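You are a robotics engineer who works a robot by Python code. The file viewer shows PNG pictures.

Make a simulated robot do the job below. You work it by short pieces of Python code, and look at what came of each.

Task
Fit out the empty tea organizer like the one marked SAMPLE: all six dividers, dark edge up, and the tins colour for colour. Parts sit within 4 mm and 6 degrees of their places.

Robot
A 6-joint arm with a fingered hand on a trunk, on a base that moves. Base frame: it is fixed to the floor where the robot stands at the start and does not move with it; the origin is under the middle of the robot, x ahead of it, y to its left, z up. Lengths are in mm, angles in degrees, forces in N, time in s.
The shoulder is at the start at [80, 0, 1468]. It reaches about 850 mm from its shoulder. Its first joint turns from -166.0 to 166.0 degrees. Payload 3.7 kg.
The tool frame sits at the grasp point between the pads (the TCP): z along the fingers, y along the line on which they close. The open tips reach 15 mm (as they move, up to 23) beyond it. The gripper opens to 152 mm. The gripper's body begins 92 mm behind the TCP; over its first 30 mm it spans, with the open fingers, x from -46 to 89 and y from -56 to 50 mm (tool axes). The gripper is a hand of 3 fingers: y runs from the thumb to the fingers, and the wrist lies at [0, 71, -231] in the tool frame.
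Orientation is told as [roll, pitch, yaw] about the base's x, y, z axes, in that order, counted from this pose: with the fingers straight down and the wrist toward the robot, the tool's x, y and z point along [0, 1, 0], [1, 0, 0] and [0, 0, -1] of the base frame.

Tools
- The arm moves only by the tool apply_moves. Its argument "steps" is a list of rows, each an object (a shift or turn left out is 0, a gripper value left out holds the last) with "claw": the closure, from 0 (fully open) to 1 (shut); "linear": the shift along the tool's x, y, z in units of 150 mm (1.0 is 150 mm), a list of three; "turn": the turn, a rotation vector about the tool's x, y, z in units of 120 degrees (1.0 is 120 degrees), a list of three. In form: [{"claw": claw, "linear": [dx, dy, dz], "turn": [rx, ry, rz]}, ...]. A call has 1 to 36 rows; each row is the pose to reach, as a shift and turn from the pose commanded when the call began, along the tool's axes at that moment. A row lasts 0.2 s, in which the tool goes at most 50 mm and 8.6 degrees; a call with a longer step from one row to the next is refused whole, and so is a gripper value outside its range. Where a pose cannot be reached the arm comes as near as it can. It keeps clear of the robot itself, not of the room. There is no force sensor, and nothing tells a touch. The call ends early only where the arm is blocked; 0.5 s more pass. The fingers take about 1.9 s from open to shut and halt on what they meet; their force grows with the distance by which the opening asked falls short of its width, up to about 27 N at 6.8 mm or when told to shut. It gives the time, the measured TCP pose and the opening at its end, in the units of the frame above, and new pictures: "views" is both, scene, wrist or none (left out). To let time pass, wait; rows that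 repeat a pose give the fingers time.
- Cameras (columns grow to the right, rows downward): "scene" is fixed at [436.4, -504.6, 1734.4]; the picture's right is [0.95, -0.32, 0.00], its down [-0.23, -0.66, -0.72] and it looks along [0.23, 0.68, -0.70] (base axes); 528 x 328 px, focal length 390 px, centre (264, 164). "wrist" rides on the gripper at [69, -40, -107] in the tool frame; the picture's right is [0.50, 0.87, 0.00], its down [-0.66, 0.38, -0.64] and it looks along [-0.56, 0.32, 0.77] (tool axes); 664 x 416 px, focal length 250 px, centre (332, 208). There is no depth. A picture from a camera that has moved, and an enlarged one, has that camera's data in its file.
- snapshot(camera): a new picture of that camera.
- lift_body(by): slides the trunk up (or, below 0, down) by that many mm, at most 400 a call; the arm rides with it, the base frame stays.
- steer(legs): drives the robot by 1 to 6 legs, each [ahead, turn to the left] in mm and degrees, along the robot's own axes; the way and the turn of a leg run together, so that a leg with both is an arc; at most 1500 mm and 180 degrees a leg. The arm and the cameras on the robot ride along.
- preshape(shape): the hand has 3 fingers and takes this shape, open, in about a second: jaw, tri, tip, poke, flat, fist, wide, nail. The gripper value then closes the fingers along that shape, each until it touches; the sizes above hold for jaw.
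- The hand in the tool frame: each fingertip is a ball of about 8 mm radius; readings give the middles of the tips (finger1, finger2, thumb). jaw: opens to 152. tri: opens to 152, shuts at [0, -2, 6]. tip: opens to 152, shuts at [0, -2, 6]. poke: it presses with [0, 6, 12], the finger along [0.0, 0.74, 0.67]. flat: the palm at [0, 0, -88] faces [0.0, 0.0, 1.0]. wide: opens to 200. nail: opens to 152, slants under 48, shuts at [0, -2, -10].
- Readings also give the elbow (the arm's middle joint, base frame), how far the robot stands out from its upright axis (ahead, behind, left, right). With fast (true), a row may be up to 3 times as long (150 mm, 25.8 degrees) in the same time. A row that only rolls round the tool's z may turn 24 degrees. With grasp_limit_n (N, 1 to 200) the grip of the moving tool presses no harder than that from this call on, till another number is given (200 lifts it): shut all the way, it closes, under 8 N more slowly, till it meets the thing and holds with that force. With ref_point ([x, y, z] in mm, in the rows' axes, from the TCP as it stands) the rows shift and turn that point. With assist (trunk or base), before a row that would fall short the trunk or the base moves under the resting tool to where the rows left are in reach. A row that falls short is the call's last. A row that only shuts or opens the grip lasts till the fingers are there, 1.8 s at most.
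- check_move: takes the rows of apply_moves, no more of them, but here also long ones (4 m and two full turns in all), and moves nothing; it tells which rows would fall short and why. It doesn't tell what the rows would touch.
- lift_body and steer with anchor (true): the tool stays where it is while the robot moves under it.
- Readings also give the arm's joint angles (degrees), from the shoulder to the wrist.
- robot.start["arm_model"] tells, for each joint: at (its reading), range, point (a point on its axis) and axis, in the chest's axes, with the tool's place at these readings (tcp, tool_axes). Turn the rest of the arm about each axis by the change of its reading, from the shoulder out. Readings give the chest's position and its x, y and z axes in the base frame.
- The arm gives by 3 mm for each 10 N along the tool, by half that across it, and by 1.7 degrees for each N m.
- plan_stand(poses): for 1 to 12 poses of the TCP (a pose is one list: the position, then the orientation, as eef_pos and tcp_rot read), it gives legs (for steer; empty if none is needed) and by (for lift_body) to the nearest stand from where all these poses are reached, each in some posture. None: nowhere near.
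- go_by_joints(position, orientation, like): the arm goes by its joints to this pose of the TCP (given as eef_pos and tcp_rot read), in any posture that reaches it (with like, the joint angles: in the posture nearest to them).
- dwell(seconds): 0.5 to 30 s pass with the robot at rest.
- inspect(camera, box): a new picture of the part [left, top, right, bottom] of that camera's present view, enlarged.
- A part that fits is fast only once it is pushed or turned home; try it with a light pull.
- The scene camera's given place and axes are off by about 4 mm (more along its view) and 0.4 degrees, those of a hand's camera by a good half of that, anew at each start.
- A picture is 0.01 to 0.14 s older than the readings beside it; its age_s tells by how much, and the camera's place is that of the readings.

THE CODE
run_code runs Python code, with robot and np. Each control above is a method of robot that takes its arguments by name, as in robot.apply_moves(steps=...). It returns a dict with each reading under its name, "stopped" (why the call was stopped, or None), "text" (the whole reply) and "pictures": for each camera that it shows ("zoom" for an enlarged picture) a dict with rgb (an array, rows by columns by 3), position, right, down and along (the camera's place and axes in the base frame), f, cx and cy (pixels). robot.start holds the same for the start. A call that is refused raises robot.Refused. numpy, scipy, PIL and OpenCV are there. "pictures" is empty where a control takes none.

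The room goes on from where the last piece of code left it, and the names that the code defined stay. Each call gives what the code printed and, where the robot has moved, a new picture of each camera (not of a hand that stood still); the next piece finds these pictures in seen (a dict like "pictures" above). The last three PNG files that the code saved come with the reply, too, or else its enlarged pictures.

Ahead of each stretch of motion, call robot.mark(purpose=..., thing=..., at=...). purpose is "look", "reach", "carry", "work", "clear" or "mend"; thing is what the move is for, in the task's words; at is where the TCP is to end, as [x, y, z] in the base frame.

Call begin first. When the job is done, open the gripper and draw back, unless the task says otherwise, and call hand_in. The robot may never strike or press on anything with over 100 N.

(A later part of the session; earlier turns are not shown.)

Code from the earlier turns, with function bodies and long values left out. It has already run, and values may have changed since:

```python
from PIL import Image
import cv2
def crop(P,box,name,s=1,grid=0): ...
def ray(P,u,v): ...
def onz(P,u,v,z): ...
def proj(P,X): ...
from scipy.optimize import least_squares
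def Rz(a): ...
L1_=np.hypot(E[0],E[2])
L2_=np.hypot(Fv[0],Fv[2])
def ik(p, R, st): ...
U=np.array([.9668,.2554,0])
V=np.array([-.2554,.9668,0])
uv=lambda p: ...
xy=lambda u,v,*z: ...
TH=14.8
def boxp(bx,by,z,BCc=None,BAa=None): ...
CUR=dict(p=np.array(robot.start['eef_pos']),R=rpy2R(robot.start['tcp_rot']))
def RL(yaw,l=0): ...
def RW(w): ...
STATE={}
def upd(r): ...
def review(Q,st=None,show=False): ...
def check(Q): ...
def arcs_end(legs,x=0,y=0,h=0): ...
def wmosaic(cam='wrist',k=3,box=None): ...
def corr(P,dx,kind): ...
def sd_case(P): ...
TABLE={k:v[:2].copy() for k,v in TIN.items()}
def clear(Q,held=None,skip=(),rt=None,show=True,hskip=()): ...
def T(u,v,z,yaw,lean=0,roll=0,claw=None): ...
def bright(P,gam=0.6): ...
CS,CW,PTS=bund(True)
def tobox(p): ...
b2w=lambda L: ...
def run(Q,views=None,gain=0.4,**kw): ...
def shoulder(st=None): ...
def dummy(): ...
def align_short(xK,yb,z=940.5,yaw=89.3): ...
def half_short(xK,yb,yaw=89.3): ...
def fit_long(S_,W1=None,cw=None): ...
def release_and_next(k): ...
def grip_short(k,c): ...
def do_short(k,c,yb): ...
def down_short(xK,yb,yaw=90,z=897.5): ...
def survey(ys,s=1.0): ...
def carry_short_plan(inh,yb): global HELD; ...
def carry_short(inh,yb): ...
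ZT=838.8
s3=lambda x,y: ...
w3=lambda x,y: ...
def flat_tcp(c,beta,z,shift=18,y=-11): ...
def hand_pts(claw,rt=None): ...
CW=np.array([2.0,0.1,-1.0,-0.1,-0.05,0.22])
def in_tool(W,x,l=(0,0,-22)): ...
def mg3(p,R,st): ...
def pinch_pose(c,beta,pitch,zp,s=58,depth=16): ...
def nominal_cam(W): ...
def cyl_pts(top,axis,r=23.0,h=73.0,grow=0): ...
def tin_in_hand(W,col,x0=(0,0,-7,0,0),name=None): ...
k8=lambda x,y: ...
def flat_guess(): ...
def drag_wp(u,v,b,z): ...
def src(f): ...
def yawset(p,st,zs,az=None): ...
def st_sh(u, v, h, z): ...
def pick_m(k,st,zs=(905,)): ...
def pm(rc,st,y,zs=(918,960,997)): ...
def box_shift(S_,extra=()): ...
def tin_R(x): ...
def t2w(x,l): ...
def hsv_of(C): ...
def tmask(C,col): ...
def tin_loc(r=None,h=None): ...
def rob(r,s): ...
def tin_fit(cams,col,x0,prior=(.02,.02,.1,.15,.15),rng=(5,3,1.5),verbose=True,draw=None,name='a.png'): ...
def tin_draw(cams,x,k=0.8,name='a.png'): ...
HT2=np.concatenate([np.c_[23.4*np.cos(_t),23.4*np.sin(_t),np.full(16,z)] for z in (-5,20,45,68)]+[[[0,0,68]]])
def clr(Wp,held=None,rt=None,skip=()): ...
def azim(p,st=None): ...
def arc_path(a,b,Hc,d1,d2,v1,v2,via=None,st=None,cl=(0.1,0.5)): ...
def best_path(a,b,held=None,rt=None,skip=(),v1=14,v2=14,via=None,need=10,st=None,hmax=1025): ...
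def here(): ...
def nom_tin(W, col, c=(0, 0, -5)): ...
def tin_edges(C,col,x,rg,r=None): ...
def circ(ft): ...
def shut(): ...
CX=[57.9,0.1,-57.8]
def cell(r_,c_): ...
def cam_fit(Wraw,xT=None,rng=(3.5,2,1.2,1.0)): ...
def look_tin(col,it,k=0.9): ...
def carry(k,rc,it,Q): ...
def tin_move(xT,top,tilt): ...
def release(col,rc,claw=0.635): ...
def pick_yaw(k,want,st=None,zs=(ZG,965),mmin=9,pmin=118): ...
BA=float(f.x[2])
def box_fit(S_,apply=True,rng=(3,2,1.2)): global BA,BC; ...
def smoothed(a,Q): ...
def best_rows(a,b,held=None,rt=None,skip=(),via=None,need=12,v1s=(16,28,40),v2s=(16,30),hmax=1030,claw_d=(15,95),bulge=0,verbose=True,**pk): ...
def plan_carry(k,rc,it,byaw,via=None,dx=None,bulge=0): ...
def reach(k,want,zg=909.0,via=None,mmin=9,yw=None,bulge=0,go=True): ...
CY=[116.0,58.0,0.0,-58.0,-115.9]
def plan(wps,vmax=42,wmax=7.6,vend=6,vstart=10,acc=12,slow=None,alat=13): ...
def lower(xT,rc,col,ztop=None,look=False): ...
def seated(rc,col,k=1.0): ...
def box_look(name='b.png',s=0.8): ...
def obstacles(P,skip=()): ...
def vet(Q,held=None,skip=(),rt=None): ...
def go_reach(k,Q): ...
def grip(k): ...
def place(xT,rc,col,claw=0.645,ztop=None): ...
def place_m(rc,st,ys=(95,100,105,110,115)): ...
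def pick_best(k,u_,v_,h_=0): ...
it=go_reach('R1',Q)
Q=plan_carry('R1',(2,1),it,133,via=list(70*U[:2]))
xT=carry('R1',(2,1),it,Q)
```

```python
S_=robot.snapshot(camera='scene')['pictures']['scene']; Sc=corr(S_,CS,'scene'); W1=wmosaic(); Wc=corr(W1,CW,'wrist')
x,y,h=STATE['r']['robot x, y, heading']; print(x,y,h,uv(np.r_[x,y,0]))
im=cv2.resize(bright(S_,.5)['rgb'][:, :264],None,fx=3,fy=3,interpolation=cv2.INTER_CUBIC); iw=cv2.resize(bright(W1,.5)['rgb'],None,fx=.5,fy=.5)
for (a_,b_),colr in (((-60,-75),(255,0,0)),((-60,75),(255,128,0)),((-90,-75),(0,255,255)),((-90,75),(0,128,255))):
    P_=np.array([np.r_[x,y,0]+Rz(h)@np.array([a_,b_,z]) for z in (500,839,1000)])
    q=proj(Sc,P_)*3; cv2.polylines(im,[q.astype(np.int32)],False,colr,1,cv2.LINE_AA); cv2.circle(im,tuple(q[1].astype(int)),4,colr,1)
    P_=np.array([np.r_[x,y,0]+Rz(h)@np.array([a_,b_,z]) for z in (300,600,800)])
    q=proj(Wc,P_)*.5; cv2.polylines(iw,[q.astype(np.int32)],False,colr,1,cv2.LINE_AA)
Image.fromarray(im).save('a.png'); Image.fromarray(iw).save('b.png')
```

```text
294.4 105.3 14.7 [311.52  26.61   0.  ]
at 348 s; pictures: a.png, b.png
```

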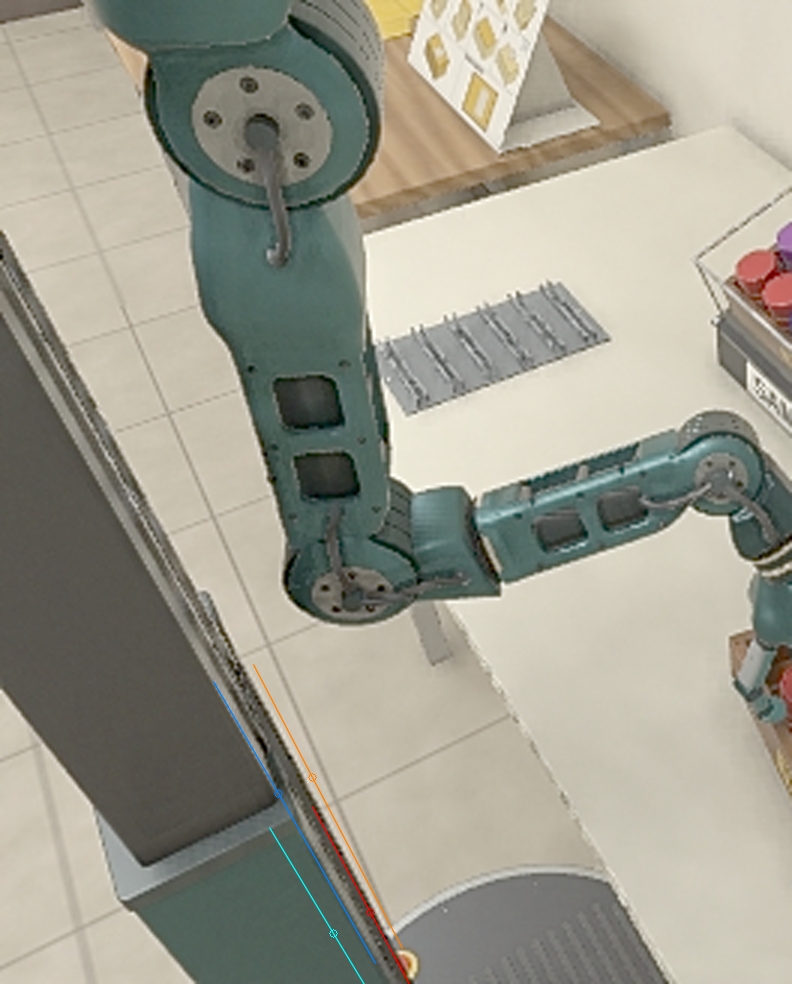

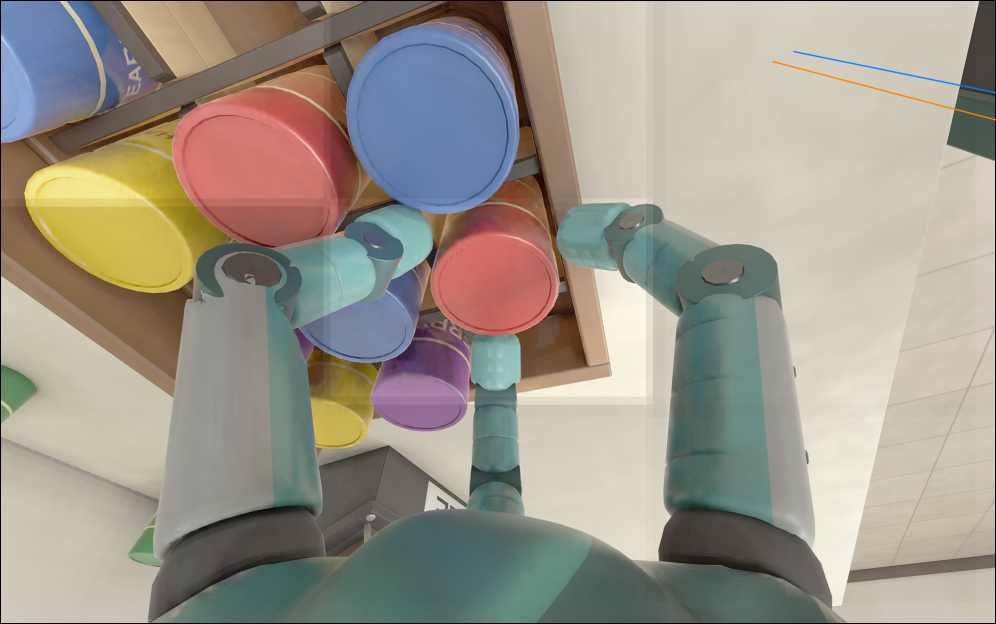

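```python
x,y,h=STATE['r']['robot x, y, heading']; tg=xy(456,-6)
f=least_squares(lambda q:arcs_end([(q[0],q[1]),(q[0],TH-2-h-q[1])],x,y,h)[:2]-tg,[75,-25]); print(f.x)
legs=[[float(f.x[0]),float(f.x[1])],[float(f.x[0]),float(TH-2-h-f.x[1])]]
e=arcs_end([tuple(l) for l in legs],x,y,h); st2=(e[0],e[1],e[2],1470)
# hand pose now that ends above G2 after the drive
ywG=pick_yaw('G2',BA+105,(*st2[:3],1400),mmin=14)
dR=Rz(h-e[2]); pe=np.r_[TABLE['G2']-15*U[:2],985]; p0=np.r_[x,y,0]+dR@(pe-np.r_[e[:2],0]); b=np.r_[p0,ywG+h-e[2],0,0,0.58]; print(uv(p0),b)
Q=best_rows(here(),b,v2s=(0,),need=13); vet(Q)
for k_ in (0,1):
    for fr in (.25,.5,.75,1):
        L_=[tuple(l) for l in legs[:k_]]+[(legs[k_][0]*fr,legs[k_][1]*fr)]; e_=arcs_end(L_,x,y,h); p=np.r_[e_[:2],0]+Rz(e_[2]-h)@(p0-np.r_[x,y,0])
        ks_,c=clr(np.array([np.r_[p,b[3]+e_[2]-h,0,0,.58]])); j=c[:,0].argmin(); print(uv(p)[:2].round(),ks_[j],round(c[j,0]),'mast corner u',round(uv(np.r_[e_[:2],0]+Rz(e_[2])@np.array([-72,115,0]))[0]))
dummy()
```

```text
[ 74.56 -24.3 ]
G2 yaw 117 psi 118 margin 17.3 clear 20.9
[ 916.14 -108.19  985.  ] [913.42 129.39 985.   118.83   0.     0.     0.58]
path [987, 130, 110, 16, 0] 312
rows 12 min margin 25.8 at 1 min j2 -12.9
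mast 9.3 ends [('in21', 1.4), ('in22', 4.9), ('in12', 8.1), ('in11', 11.4)] way [('in21', 24.2), ('in11', 26.2), ('in10', 27.7)]
check: every row is in reach
[ 917. -172.] hiback 97 mast corner u 271
[ 911. -236.] R3 87 mast corner u 303
[ 899. -299.] R3 81 mast corner u 334
[ 879. -361.] hiback 100 mast corner u 366
[ 931. -317.] R3 66 mast corner u 370
[ 977. -269.] R3 58 mast corner u 375
[1019. -217.] R3 58 mast corner u 381
[1056. -161.] G2 58 mast corner u 388
at 348 s; pictures: scene, wrist, a.png
```

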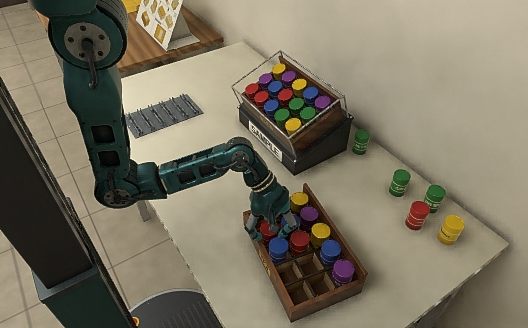

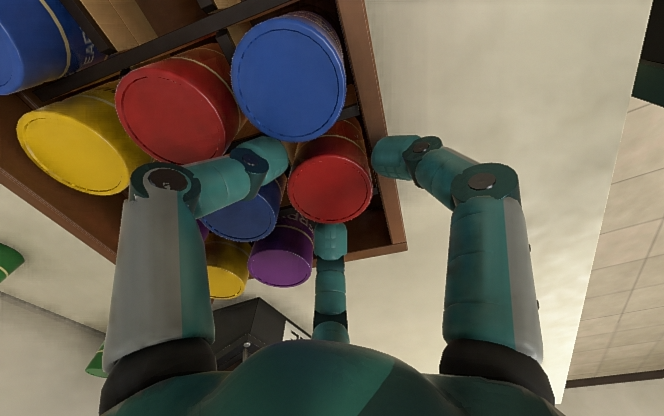

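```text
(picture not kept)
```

```python
for zc in (1470,1440,1410):
    s_=(*st2[:3],zc); print(zc,[(k,round(pick_m(k,s_,(908,))[0])) for k in ('G1','G2','R3','G3','Y3')],[(rc,round(place_m(rc,s_)[0]),place_m(rc,s_)[1]) for rc in ((1,3),(2,3),(1,4),(2,4))])
b[3]=150+h-e[2]
Q=best_rows(here(),b,v2s=(0,),need=13); vet(Q)
robot.mark(purpose='reach',thing='green tin',at=[*[float(a) for a in TABLE['G2']],908.0])
r=run(Q); box_look()
r=robot.steer(legs=legs); upd(r); print(r['text'],uv(np.r_[shoulder(),0]),uv(CUR['p']),CUR['w'])
```

```text
1470 [('G1', -2), ('G2', 15), ('R3', 19), ('G3', -99), ('Y3', -99)] [((1, 3), 13, 95), ((2, 3), 7, 105), ((1, 4), 21, 95), ((2, 4), 14, 95)]
1440 [('G1', 17), ('G2', 22), ('R3', 25), ('G3', -99), ('Y3', -99)] [((1, 3), 10, 95), ((2, 3), 3, 95), ((1, 4), 16, 95), ((2, 4), 10, 95)]
1410 [('G1', 21), ('G2', 30), ('R3', 33), ('G3', -99), ('Y3', -99)] [((1, 3), 5, 95), ((2, 3), -2, 95), ((1, 4), 12, 95), ((2, 4), 6, 95)]
path [987, 130, 110, 16, 0] 312
rows 12 min margin 23.0 at 5 min j2 -13.0
mast 9.2 ends [('in21', 1.4), ('in22', 4.9), ('in12', 8.1), ('in11', 11.4)] way [('in21', 24.2), ('in11', 25.8), ('in12', 28.2)]
check: every row is in reach
t 351.2 pos [914.1, 129.3, 985.6] err [ 0.7 -0.1  0.6  0.2 -0.1  0.1] w 62.9 q [  10.   34.    0.   66.  -22.  -66. -145.] zc 1469.9 stopped None
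box [702.4   3. ] 3.99 change [-0.02 -0.02  0.01] from start [11.1  4.5] -2.8 272 275
(0, 0) Y [0.8 1.5]; (0, 1) P [-0.4  2.3]; (0, 2) Y [2.1 0.8]; (0, 3) B [-0.9  2.4]; (0, 4) P [-1.3  0.8]; (1, 0) P [ 0.2 -0.2]; (1, 1) B [2.  0.6]; (1, 2) R [0.5 1.1]; (2, 2) B [0.7 2.4]; (2, 1) R [0.8 0.4]; 
clock: 354.5
eef_pos: [1063.5, 116.4, 985.7]
tcp_rot: [0.0, 0.0, 150.3]
gripper_width: 62.9
shape: jaw
fingertips: [[34.5, 19.9, 6.5], [-34.3, 19.9, 6.1], [-0.4, -39.9, 5.6]]
joint angles: [10.5, 33.9, 0.0, 66.1, -22.0, -66.1, -145.0]
elbow: [734.6, 140.5, 1203.5]
trunk travel left (down, up): [-830.0, 10.0]
robot x, y, heading: [442.0, 108.0, 12.5]
stands out: [673.0, 268.0, 304.0, 304.0]
chest position: [442.8, 112.1, 1469.6]
chest axes: [[0.9746, 0.224, -0.0011], [-0.224, 0.9746, -0.0003], [0.001, 0.0005, 1.0]] [536.66  -7.92   0.  ] [1057.92 -159.08  985.7 ] [1063.5  116.4  985.7  150.3    0.     0. ]
at 354 s; pictures: scene, wrist, b.png
```

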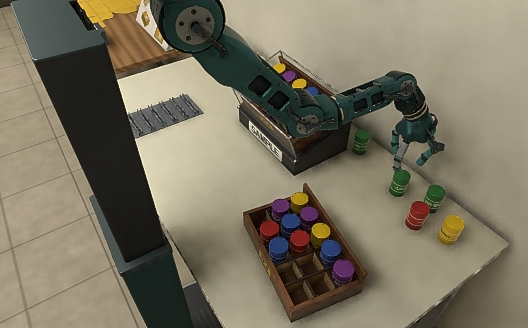

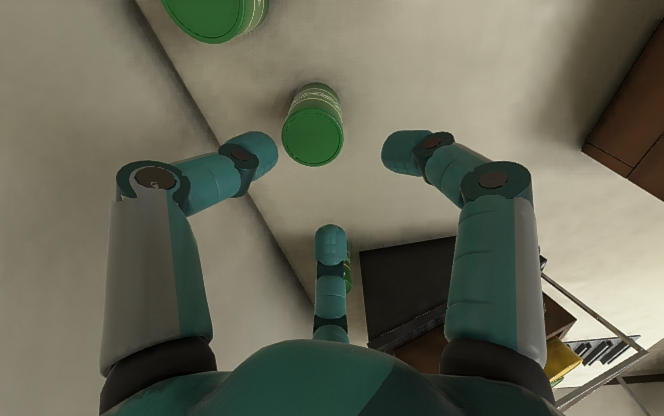

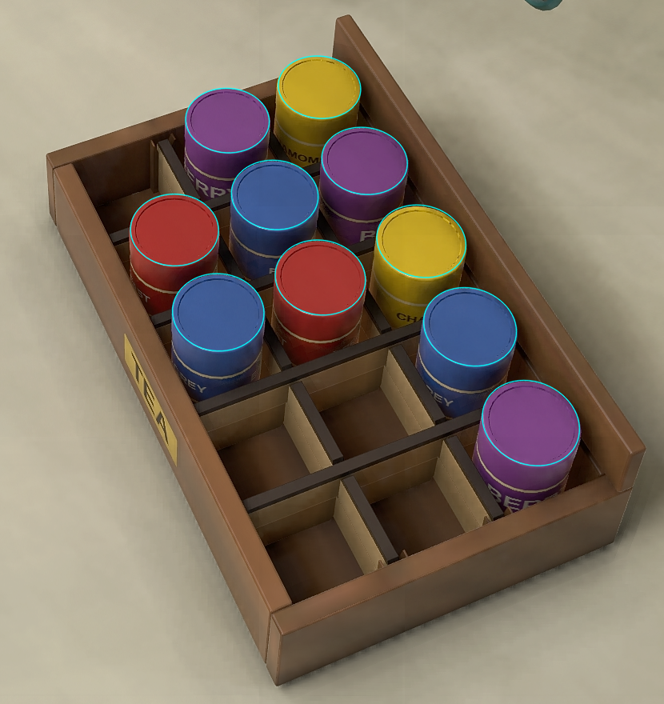

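```python
W1=wmosaic(); x,it_=nom_tin(W1,'G',(-8,-8,73)); print(boxp(*x[:3])-np.r_[TABLE['G2'],913])
p=TABLE['G2']; Q=plan([[p[0]-2,p[1],950,150.3,0,0,0.58],[*p,928,150.3,0,0],[*p,908.5,150.3,0,0]],vmax=30,vstart=9,vend=6,acc=9); review(Q); clear(Q); assert check(Q)
it=go_reach('G2',Q)
Q=plan_carry('G2',(1,3),it,104)
xT=carry('G2',(1,3),it,Q)
```

```text
[0.92 1.16 0.59]
rows 5 min margin 11.7 at 4 min j2 34.5
clear: [('hand-G2', 7.5, 3), ('hand-G3', 30.8, 4), ('hand-table', 55.2, 4), ('hand-wall', 58.2, 4), ('hand-R3', 66.9, 4), ('hand-case', 116.0, 4), ('hand-G1', 119.3, 4)]
check: every row is in reach
t 355.9 pos [1075.0, 118.7, 910.4] err [-1.4  0.7  1.9  0.  -0.1  0.1] w 62.9 q [  10.   41.    0.   36.  -29.  -45. -133.] zc 1469.5 stopped None
before [-0.1 -1.7 -4.5] [ 0.3 -0.1]
shut 357.2 42.9 [[24.9, 15.1, 5.9], [-26.5, 15.4, 6.0], [0.0, -29.0, 6.2]] centre [-0.9  0.6] r 29.6 [1074.6, 118.5, 910.1]
path [1016, 130, 110, 14, 30] 499
rows 17 min margin 13.0 at 13 min j2 -14.3
mast 13.0 ends [('in03', 10.5), ('in12', 12.6), ('hiback', 13.7), ('div5', 13.9)] way [('hiback', 13.7), ('in03', 18.1), ('in12', 20.1)]
check: every row is in reach
t 361.1 pos [704.7, -56.5, 972.6] err [-1.2 -0.9 -1.4  0.2  0.2  0. ] w 44.0 q [  49.  -14.    0.  128.  -23.  -81. -147.] zc 1469.5 stopped None
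[[24.1, 14.0, 5.4], [-26.6, 15.0, 4.3], [0.0, -29.0, 6.2]] [-1.5  0.1] 29.2
cam [ 1.33  0.09 -0.38 -0.05  0.01 -0.02] 222 230
tin G [ -2.6 -60.5 977.3   0.6  -0.1] bottom [ -2.4 -59.8 904.3] [(81, 84)] sd [0.3 0.3 0.3 0.2 0.2]
tin G [ -1.7 -59.7 976.6  -0.1   0.4] bottom [ -2.2 -59.8 903.6] [(65, 69), (83, 86)] sd [0.2 0.2 0.3 0.2 0.2]
at 361 s; pictures: scene, wrist, a.png
```

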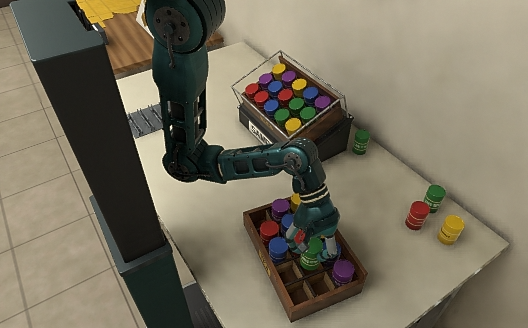

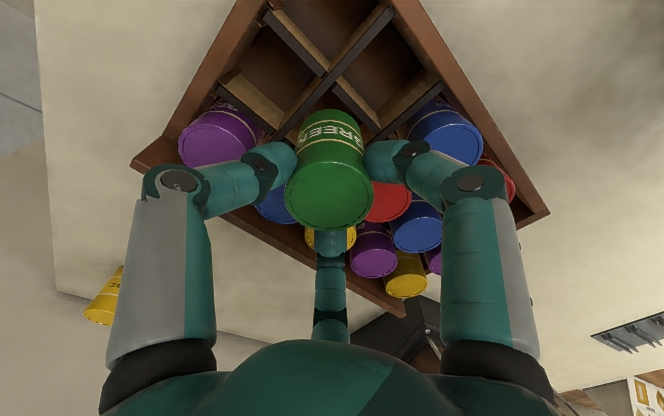

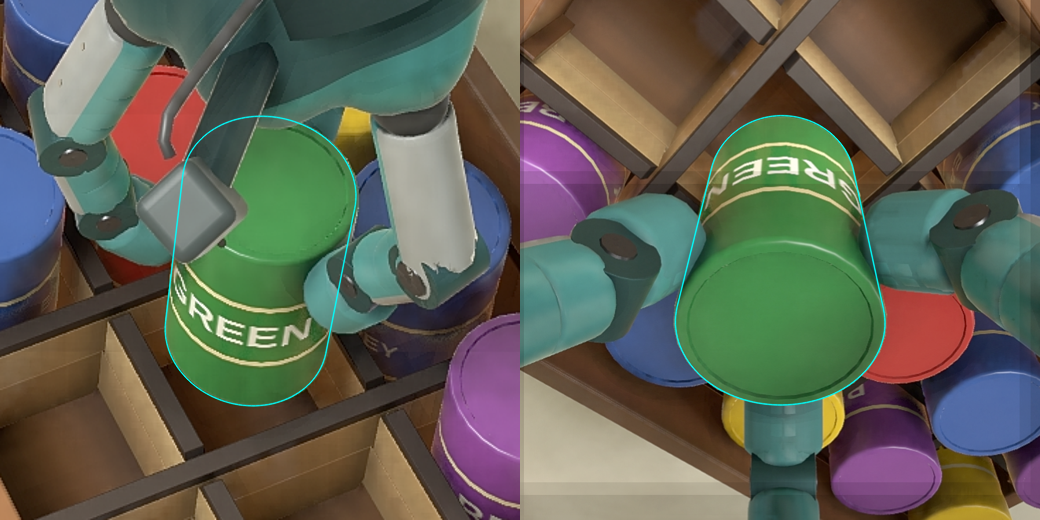

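```python
x=place(xT,(1,3),'G',ztop=926.5,claw=0.65)
```

```text
rows 6 min margin 19.6 at 0 min j2 -15.9
clear: [('hand-in03', 4.7, 5), ('hand-in12', 8.8, 5), ('hand-in02', 12.1, 5), ('hand-div0', 16.9, 5), ('hand-div4', 16.9, 5), ('hand-div1', 17.2, 5), ('hand-div5', 17.2, 5)]
t 362.8 pos [708.0, -54.1, 923.2] err [ 0.7  0.1 -0.   0.2 -0.2  0.1] w 44.2 q [  48.  -16.    0.  118.  -24.  -70. -141.] zc 1469.5 stopped None
[[24.1, 14.0, 5.4], [-26.0, 15.0, 6.5], [0.0, -29.0, 6.2]]
t 364.3 pos [707.9, -54.4, 925.8] err [ 0.6 -0.2 -0.4  0.2 -0.3  0.1] w 53.0 q [  48.  -16.    0.  119.  -24.  -71. -142.] zc 1469.5 stopped None
[[29.9, 17.1, 6.3], [-30.2, 17.2, 6.2], [-0.6, -35.6, 5.7]] r 34.9
cam [-0.4  -0.6   0.06  0.03 -0.06 -0.06] 192 200
tin G [  1.6 -59.7 923.    0.3   0.2] bottom [  1.3 -59.3 850. ] [(18, 24), (36, 47)] sd [0.2 0.2 0.3 0.4 0.4]
at 364 s; pictures: scene, wrist, a.png
```

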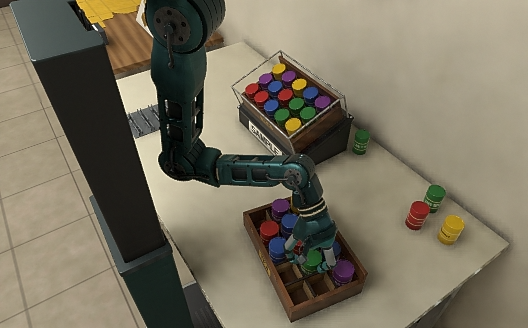

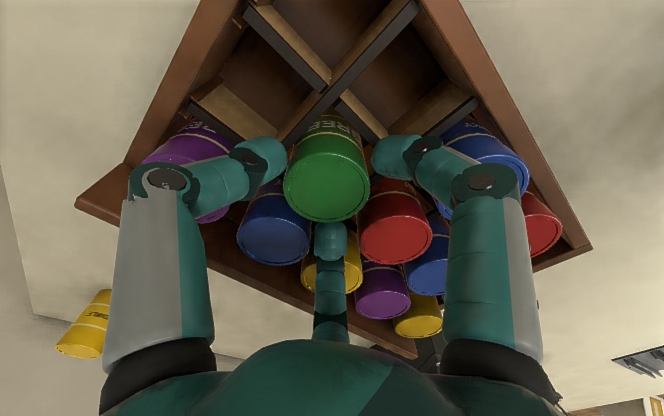

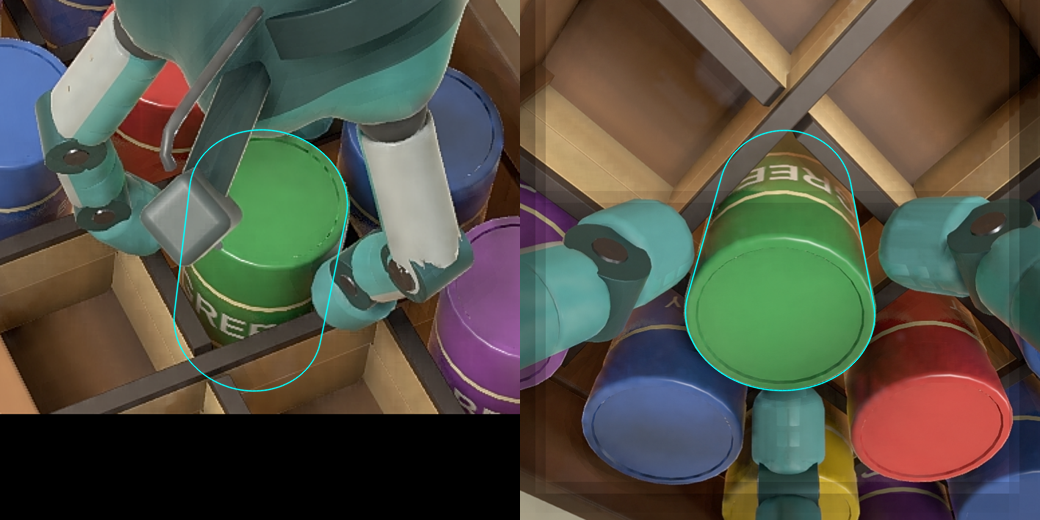

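```python
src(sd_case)
def arm_pts(p,R,st):
    q=ik(p,R,st); wr=p+R@np.array([0,71,-231.]); sh=np.r_[shoulder(st),st[3]]
    d=wr-sh; D=np.linalg.norm(d); a_=(L1_**2-L2_**2+D*D)/(2*D); hgt=np.sqrt(max(L1_**2-a_*a_,0)); e=d/D; n=np.array([0,0,-1.])-e*(-e[2]); n/=np.linalg.norm(n)
    el=sh+e*a_+n*hgt; return np.linspace(el,wr,12),el
st=(*CUR['st'][:3],1440); p=np.r_[TABLE['G1'],908]; az=azim(p); print('az',az-TH,'r',np.linalg.norm(p[:2]-shoulder()))
print(arm_pts(CUR['p'],CUR['R'],CUR['st'])[1],STATE['r']['elbow'])
for yt in range(115,181,5):
    R=RL(yt+TH); ks_,c=clr(np.array([np.r_[p[:2],z,yt+TH,0,0,0.6] for z in (908,925,950,980,1010)]),skip=('G1',)); d=dict(zip(ks_,c))
    F_,el=arm_pts(p,R,st) if ik(p,R,st) is not None else (None,None)
    print(yt,'margin',round(mg3(p,R,st)),'case',d['case'].round(),'wall',d['wall'].min().round(),'forearm',None if F_ is None else round(sd_case(F_).min()-45))
S_=wmosaic('scene',6,(280,60,400,180)); im=bright(S_,.8)['rgb'].copy(); Sc=corr(S_,CS,'scene')
crop(dict(rgb=im),(1680,360,2400,1080),'a.png',1.3,grid=50)
```

```text
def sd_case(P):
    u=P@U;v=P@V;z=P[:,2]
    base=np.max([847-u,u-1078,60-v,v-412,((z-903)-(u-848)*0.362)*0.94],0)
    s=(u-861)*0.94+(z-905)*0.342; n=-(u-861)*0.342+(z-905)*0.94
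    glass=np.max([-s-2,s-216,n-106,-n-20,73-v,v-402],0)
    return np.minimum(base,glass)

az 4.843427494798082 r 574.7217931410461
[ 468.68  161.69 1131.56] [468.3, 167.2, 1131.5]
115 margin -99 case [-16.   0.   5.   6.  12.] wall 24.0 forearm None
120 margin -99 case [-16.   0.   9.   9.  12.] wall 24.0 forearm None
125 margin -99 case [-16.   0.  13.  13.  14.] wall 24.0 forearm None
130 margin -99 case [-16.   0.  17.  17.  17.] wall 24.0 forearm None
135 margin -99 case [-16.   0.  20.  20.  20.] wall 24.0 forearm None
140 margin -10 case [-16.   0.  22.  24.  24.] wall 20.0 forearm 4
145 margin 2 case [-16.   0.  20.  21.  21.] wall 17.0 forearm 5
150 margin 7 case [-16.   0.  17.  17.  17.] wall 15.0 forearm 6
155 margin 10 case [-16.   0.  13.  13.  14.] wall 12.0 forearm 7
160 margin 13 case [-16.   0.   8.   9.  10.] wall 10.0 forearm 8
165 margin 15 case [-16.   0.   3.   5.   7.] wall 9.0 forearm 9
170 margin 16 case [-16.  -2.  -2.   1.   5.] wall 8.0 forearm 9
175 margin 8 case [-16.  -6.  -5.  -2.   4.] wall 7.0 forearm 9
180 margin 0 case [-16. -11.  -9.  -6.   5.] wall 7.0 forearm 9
at 364 s; pictures: a.png
```

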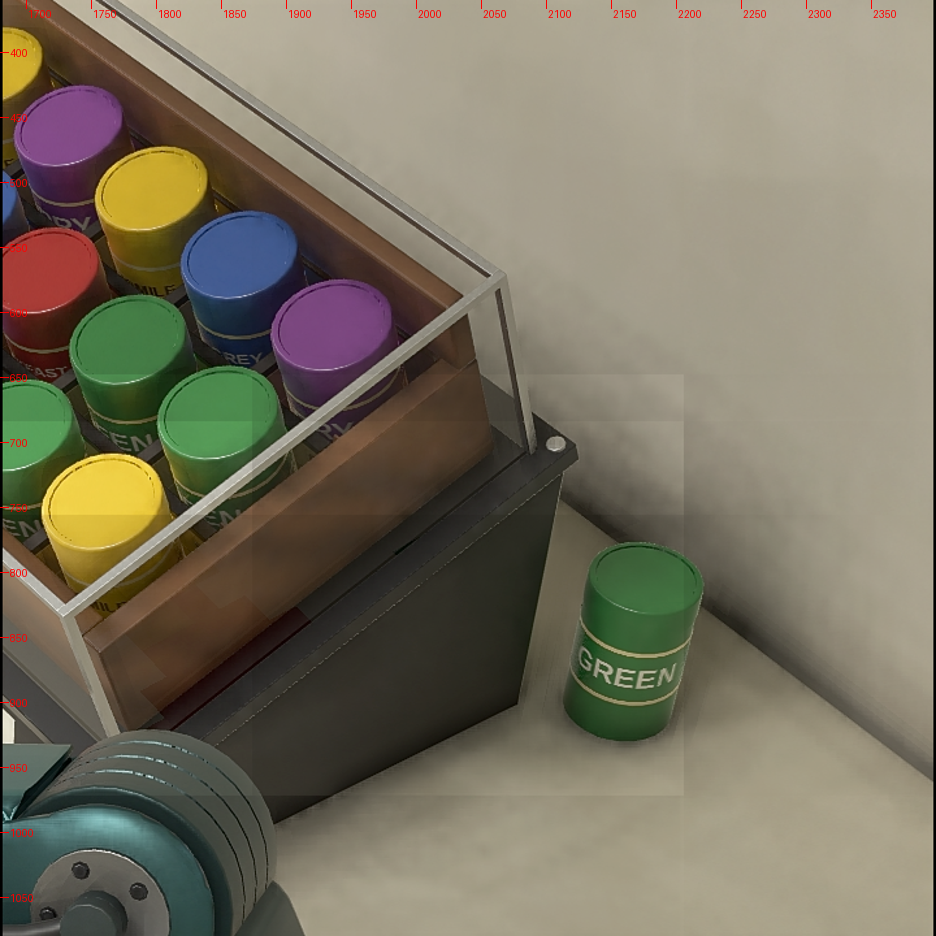

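```python
S_=wmosaic('scene',6,(210,130,350,275)); Sc=corr(S_,CS,'scene'); im=bright(S_,.6)['rgb'].copy()
def circle(P,r_,colr):
    q=proj(Sc,P[None])[0]; dep=(P-Sc['position'])@Sc['along']; cv2.circle(im,tuple(q.astype(int)),int(r_*Sc['f']/dep),colr,1,cv2.LINE_AA); cv2.circle(im,tuple(q.astype(int)),2,colr,-1)
for l,r_ in (((0,0,-125),50),((0,20,-165),45),((0,71,-231),55),((0,71,-231),40),((0,0,-231),35)): circle(CUR['p']+CUR['R']@np.array(l,float),r_,(255,0,0) if r_>42 else (255,255,0))
F_,el=arm_pts(CUR['p'],CUR['R'],CUR['st'])
for P in F_[4::3]: circle(P,40,(0,255,255))
crop(dict(rgb=im),(1260,780,2100,1650),'a.png',1.2)
Sc0=corr(wmosaic('scene',6,(280,60,400,180)),CS,'scene'); im=bright(Sc0,.8)['rgb'].copy()
def tp(u,v,z): return np.r_[xy(u,v),z]
for P in (tp(1078,60,986),tp(1064,73,979),tp(1028,73,1078.5),tp(823,73,1004),tp(1078,60,ZT)):
    q=proj(Sc0,P[None])[0]; cv2.circle(im,tuple(q.astype(int)),5,(255,0,0),1)
crop(dict(rgb=im),(1680,460,2280,980),'b.png',1.3)
```

```text
at 364 s; pictures: a.png, b.png
```

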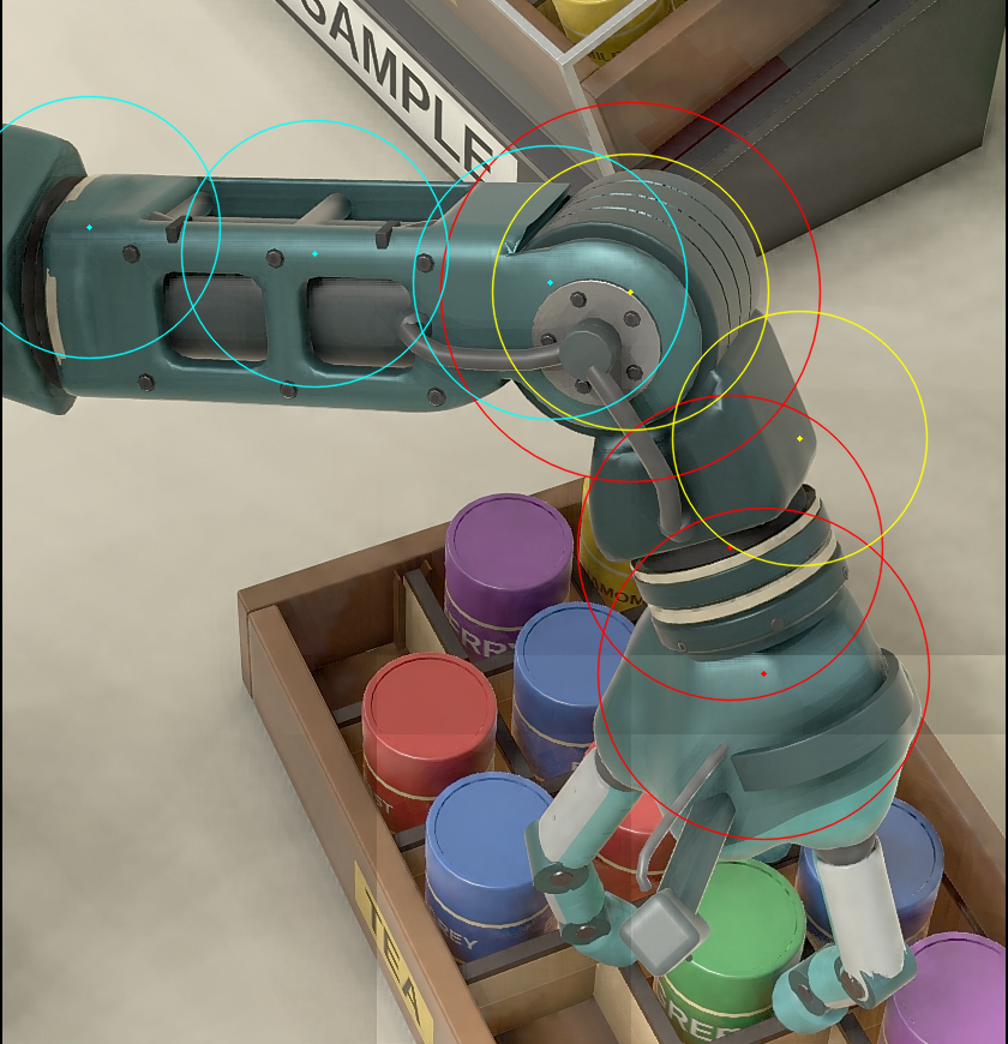

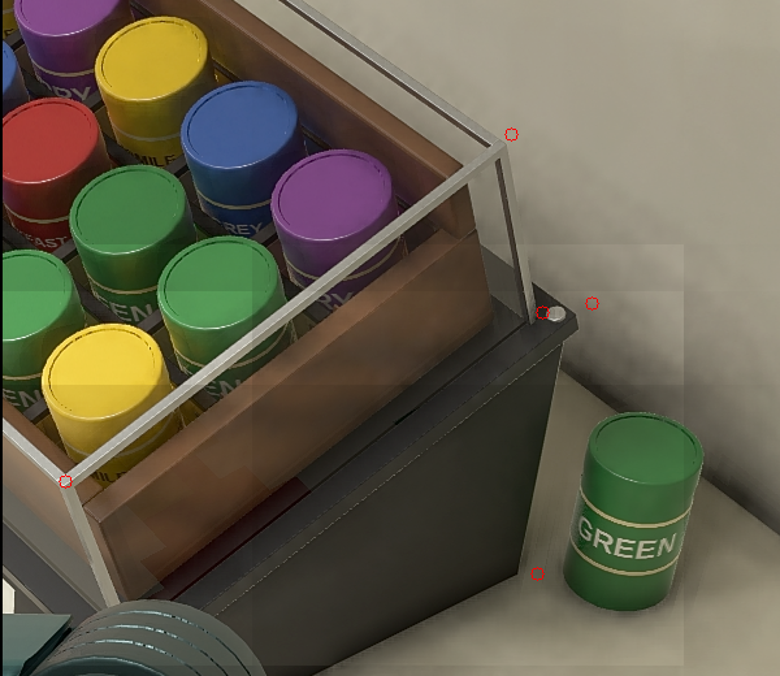

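```python
from scipy.spatial import cKDTree
g=np.stack(np.meshgrid(np.arange(815,1090,2.5),np.arange(55,170,2.5),np.arange(840,1090,2.5),indexing='ij'),-1).reshape(-1,3); Pg=np.c_[g[:,:1]*U[:2]+g[:,1:2]*V[:2],g[:,2]]
sd=sd_case(Pg); KT=cKDTree(Pg[(sd<=0)&(sd>-4)]); _sdc=sd_case
def sd_case(P):
    d=_sdc(P); near=(d>0)&(d<90)&((P@V)<150)
    if near.any(): d=d.copy(); d[near]=np.maximum(d[near],KT.query(P[near])[0]-1.5)
    return d
_hp=hand_pts
_a=np.radians(np.arange(0,360,30))
BODY=np.vstack([np.c_[34*np.cos(_a),34*np.sin(_a),np.full(12,-104),np.full(12,16)],[[0,0,-128,38],[0,0,-165,33],[0,15,-205,37],[0,71,-231,41],[69,-40,-107,19]]])
def hand_pts(claw,rt=None): return np.vstack([_hp(claw,rt)[:-4],BODY])
def arm_clear(Q,st=None):
    st=CUR['st'] if st is None else st; return round(min(sd_case(arm_pts(q[:3],RW(q),st)[0]).min()-38 for q in Q),1)
for yt in (135,140,145,150,155):
    X=np.array([np.r_[TABLE['G1'],z,yt+TH,0,0,0.6] for z in (909,925,953,985)]); ks_,c=clr(X,skip=('G1',)); d=dict(zip(ks_,c))
    print(yt,d['case'].round(),d['wall'].min().round(),round(mg3(X[0,:3],RW(X[0]),(*CUR['st'][:3],1425))),arm_clear(X[:1],(*CUR['st'][:3],1425)))
w=CUR['w'].copy(); u1,v1=uv(np.r_[TABLE['G1'],0])[:2]; YT=145
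wps=[[w[0],w[1],w[2]+18,*w[3:],0.65],[*xy(uv(w[:3])[0]+8,uv(w[:3])[1]+1),957,w[3]+1,0,0,0.65],T(760,-215,967,102,0,0,0.62),T(930,-160,964,122,0,0,0.6),T(1070,-70,957,139,0,0),T(u1,v1-38,954,YT,0,0),T(u1,v1,954,YT,0,0)]
Q=plan(wps,vstart=9,vend=6,acc=9); vet(Q); print(arm_clear(Q)); dummy()
```

```text
135 [11. 19. 21. 22.] 24.0 1 29.1
140 [11. 18. 25. 25.] 20.0 7 27.5
145 [11. 17. 21. 21.] 17.0 11 26.2
150 [11. 17. 17. 17.] 15.0 15 25.3
155 [12. 13. 13. 14.] 12.0 17 24.8
rows 19 min margin 11.7 at 18 min j2 -15.6
mast 11.7 ends [('in13', 1.6), ('in03', 5.0), ('in12', 9.1), ('in02', 10.0)] way [('wall', 15.9), ('hiback', 18.8), ('in13', 19.8)]
check: every row is in reach
54.7
at 364 s; pictures: scene, wrist, a.png
```

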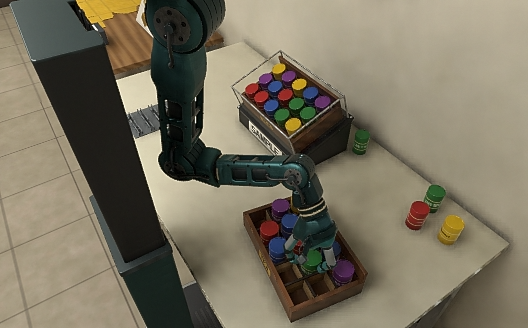

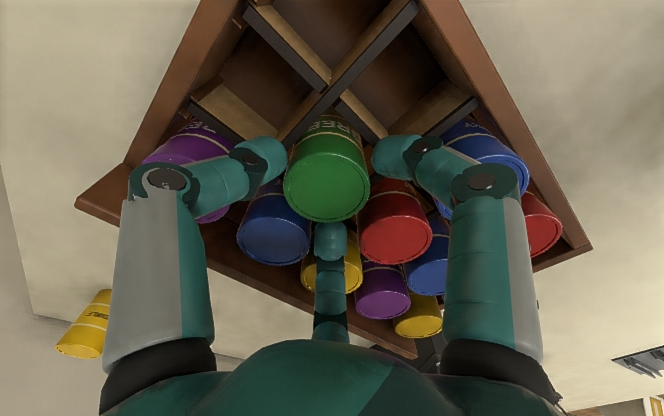

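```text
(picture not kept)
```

```python
wu=[uv(onz(Sc0,1680+a_/1.3,360+b_/1.3,ZT))[0] for a_,b_ in ((720,614),(900,756),(580,507))]; print(wu); assert min(wu)>1174
robot.mark(purpose='reach',thing='green tin',at=[*[float(a) for a in TABLE['G1']],909.0])
r=run(Q,gain=0.7); box_look()
W1=wmosaic(); x,it_=nom_tin(W1,'G',(0,0,41)); print(it_,boxp(*x[:3])-np.r_[TABLE['G1'],913]); tin_draw([corr(W1,CW,'wrist')],x,k=1.5)
```

```text
[np.float64(1187.4022660444664), np.float64(1184.056473459767), np.float64(1188.460713327502)]
t 368.5 pos [1060.0, 321.6, 954.2] err [1.  0.3 0.2 0.1 0.1 0. ] w 59.3 q [ -11.   46.    0.   36.  -33.  -56. -123.] zc 1469.5 stopped None
box [702.4   3. ] 3.99 change [0. 0. 0.] from start [11.1  4.5] -2.8 271 275
(0, 0) Y [0.8 1.5]; (0, 1) P [-0.3  2.3]; (0, 2) Y [2.2 0.8]; (0, 3) B [-0.9  2.4]; (0, 4) P [-1.2  0.7]; (1, 0) P [ 0.2 -0.2]; (1, 1) B [2.  0.5]; (1, 2) R [0.5 1. ]; (2, 2) B [0.7 2.3]; (2, 1) R [0.8 0.2]; (1, 3) G [ 1.7 -1.5]; 
[ 0.34  0.71 40.34] [ 0.35 -1.76  1.67]
at 369 s; pictures: scene, wrist, b.png, a.png
```

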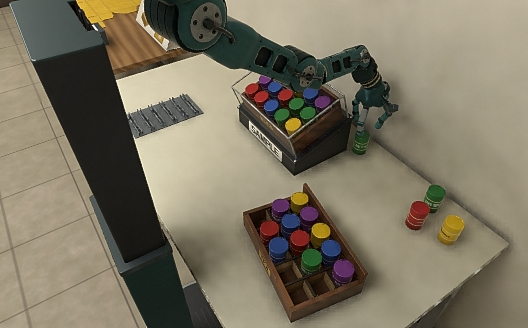

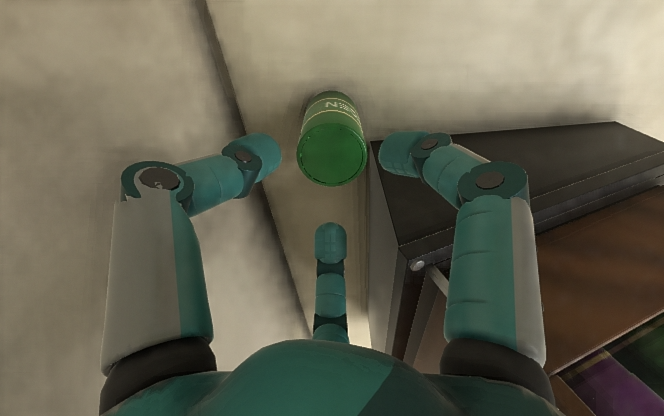

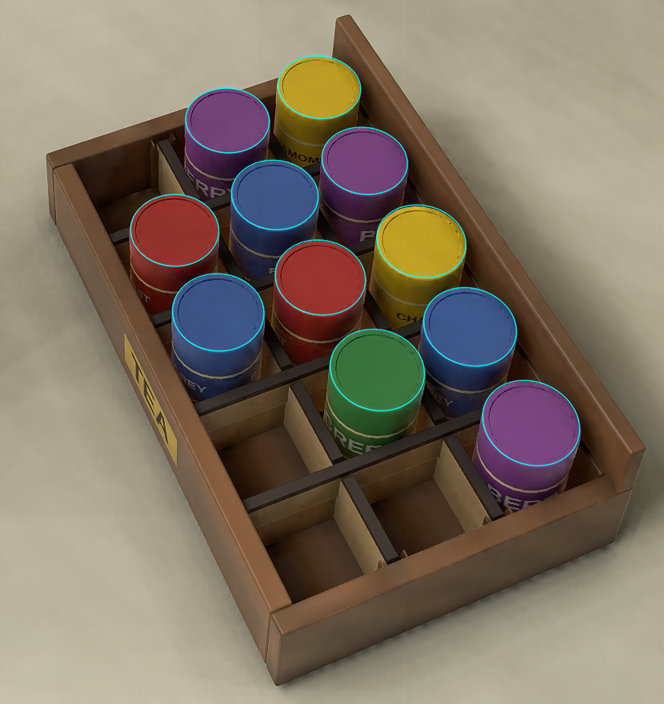

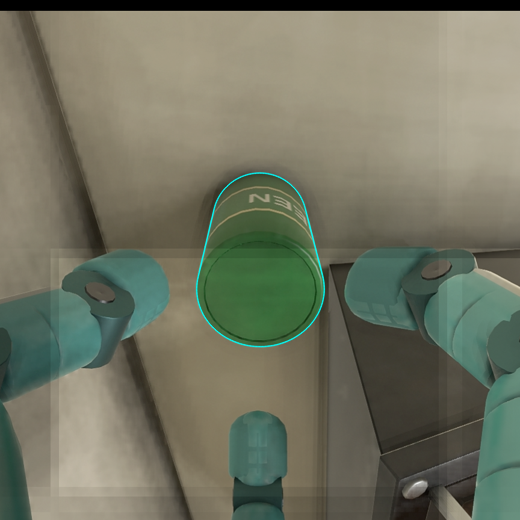

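```python
Wc=corr(W1,CW,'wrist'); o1,d1=ray(Wc,408*3,262*3); o2,d2=ray(Sc0,2123,703)
t_=np.linalg.lstsq(np.c_[d1,-d2],o2-o1,rcond=None)[0]; Pc=(o1+d1*t_[0]+o2+d2*t_[1])/2; print(uv(Pc),np.linalg.norm(o1+d1*t_[0]-o2-d2*t_[1]))
assert Pc[2]<988
r=robot.lift_body(by=float(909.5-CUR['w'][2])); upd(r); print(r['eef_pos'],r['chest position'],r['clock'],r['stopped'])
it=grip('G1')
robot.mark(purpose='carry',thing='green tin',at=[float(a) for a in np.r_[cell(2,3),921]])
r=robot.lift_body(by=float(1476-CUR['st'][3])); upd(r); print(r['eef_pos'],r['chest position'],r['clock'],r['fingertips'])
R=RL(BA+104); b=np.r_[boxp(CX[2],CY[3],978.5)-R@it,BA+104,0,0,1.0]; held=HT2+np.array([it[0],it[1],it[2]+5]); print(uv(b[:3]),CUR['w'])
def B_(x,y,z,byaw): return [*boxp(x,y,z),BA+byaw,0,0]
cx,cy=tobox(b[:3])[:2]
wps=[T(u1-3,v1-45,968,143,0,0),T(1030,-100,990,132,0,0),T(880,-170,1014,116,0,0),B_(95,cy+12,1017,116),B_(10,cy+2,1010,108),B_(cx+14,cy,1006,105),B_(cx+1,cy,998,104),B_(cx,cy,986,104),list(b)]
Q=plan(wps,vstart=9,vend=6,acc=9); print(arm_clear(Q)); vet(Q,held,('G1','table'),29.5)
```

```text
[1069.74   60.87  984.11] 2.3254651819136627
[1061.2, 320.1, 911.3] [439.7, 112.2, 1425.7] 369.7 None
before [-0.1  1.  -2.9] [ 0.4 -0.1]
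shut 371.0 42.5 [[25.1, 15.7, 5.8], [-26.2, 16.1, 6.2], [-0.5, -27.9, 6.3]] centre [-0.7  1.5] r 29.4 [1059.8, 321.4, 910.4]
[1061.2, 321.3, 959.7] [439.8, 112.5, 1473.4] 372.2 [[25.1, 15.7, 5.8], [-26.2, 16.1, 6.2], [-0.5, -27.9, 6.3]]
[ 611.68 -224.14  975.64] [1061.2  321.3  959.7  159.9    0.1   -0.1]
61.9
rows 21 min margin 9.4 at 17 min j2 -21.4
mast 9.4 ends [('front', 9.2), ('in13', 9.9), ('case', 11.7), ('hiback', 12.0)] way [('in13', 10.9), ('hiback', 12.0), ('in03', 17.1)]
check: every row is in reach
at 372 s; pictures: scene, wrist, a.png
```

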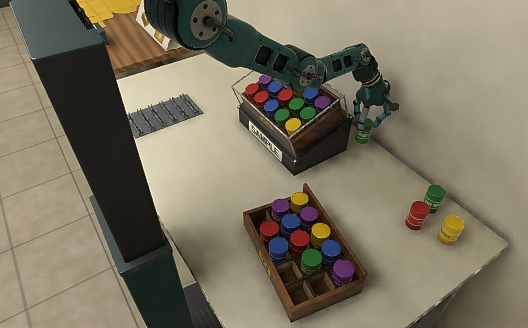

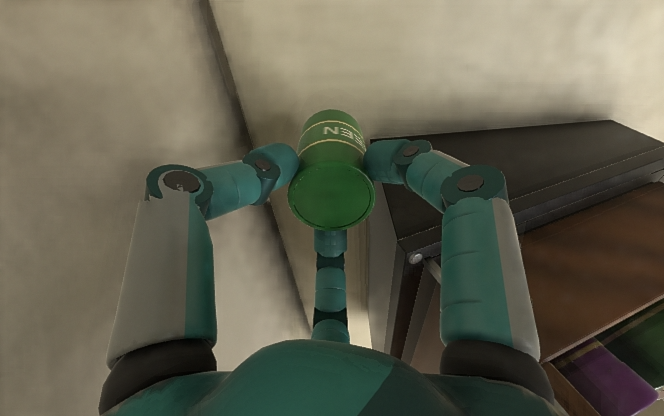

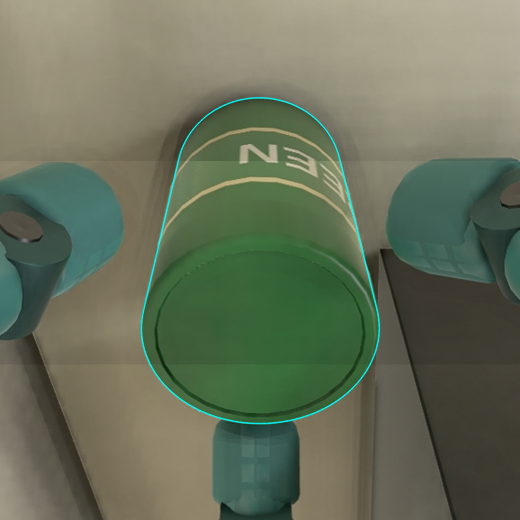

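```python
xT=carry('G1',(2,3),it,Q)
```

```text
t 376.9 pos [647.8, -59.4, 974.6] err [-0.9  1.1 -1.  -0.2 -0.1  0.1] w 42.3 q [  62.  -22.    0.  133.  -15.  -74. -157.] zc 1473.4 stopped None
[[25.5, 14.4, 5.4], [-27.5, 15.0, 5.3], [-0.5, -27.9, 6.3]] [-1.1  1.6] 29.5
cam [ 1.34 -1.17  1.88  0.05 -0.24 -0.16] 156 163
tin G [-60.9 -59.5 971.2   1.1  -1.3] bottom [-59.3 -58.1 898.3] [(65, 71)] sd [0.5 0.6 0.6 0.4 0.3]
tin G [-57.8 -56.4 968.1  -1.    0.5] bottom [-58.5 -57.7 895.1] [(65, 75), (63, 76)] sd [0.2 0.3 0.4 0.2 0.2]
at 377 s; pictures: scene, wrist, a.png
```

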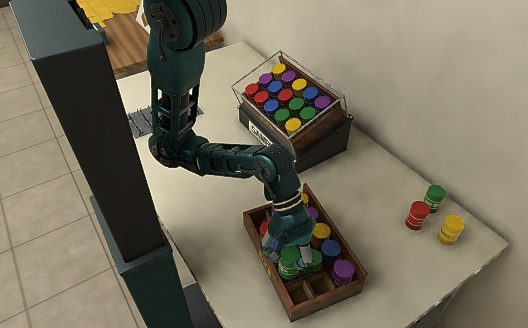

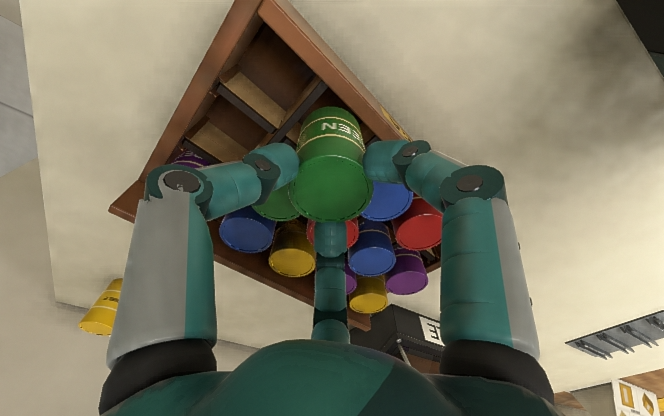

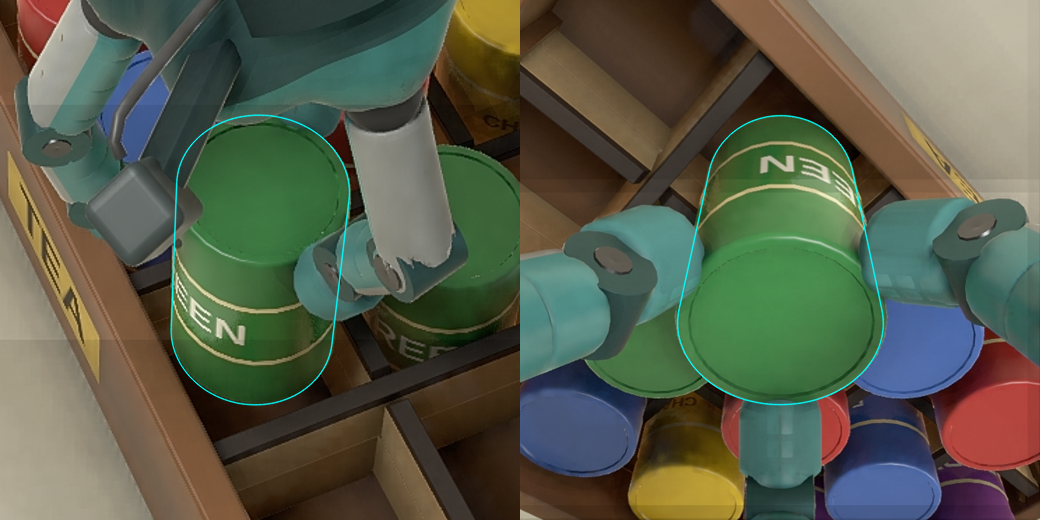

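```python
xT=np.array([-58.7,-57.6,969.2,0,0])
x=place(xT,(2,3),'G',ztop=924.5,claw=0.65)
```

```text
rows 6 min margin 15.1 at 0 min j2 -22.7
clear: [('hand-in13', 10.3, 5), ('hand-in22', 13.2, 5), ('hand-in12', 16.6, 5), ('hand-front', 19.1, 5), ('hand-div4', 24.1, 5), ('hand-div0', 24.5, 5), ('hand-div5', 24.8, 5)]
t 378.6 pos [648.0, -58.9, 929.4] err [-1.2  1.4 -1.  -0.1 -0.   0.1] w 42.7 q [  62.  -23.    0.  124.  -16.  -64. -154.] zc 1473.0 stopped None
[[25.5, 14.4, 5.4], [-27.5, 15.0, 5.3], [-0.5, -27.9, 6.3]]
t 380.3 pos [647.9, -59.6, 931.8] err [-1.3  0.7 -1.6 -0.1 -0.   0.1] w 53.2 q [  62.  -23.    0.  124.  -16.  -64. -154.] zc 1473.0 stopped None
[[30.0, 16.3, 6.5], [-30.8, 18.7, 5.4], [-0.4, -34.9, 6.1]] r 35.0
cam [ 1.22 -1.39  0.34  0.   -0.22 -0.19] 110 120
tin G [-55.9 -57.8 921.1  -0.2  -0.5] bottom [-55.3 -58.  848.1] [(30, 45), (44, 57)] sd [0.2 0.2 0.3 0.4 0.3]
at 380 s; pictures: scene, wrist, a.png
```

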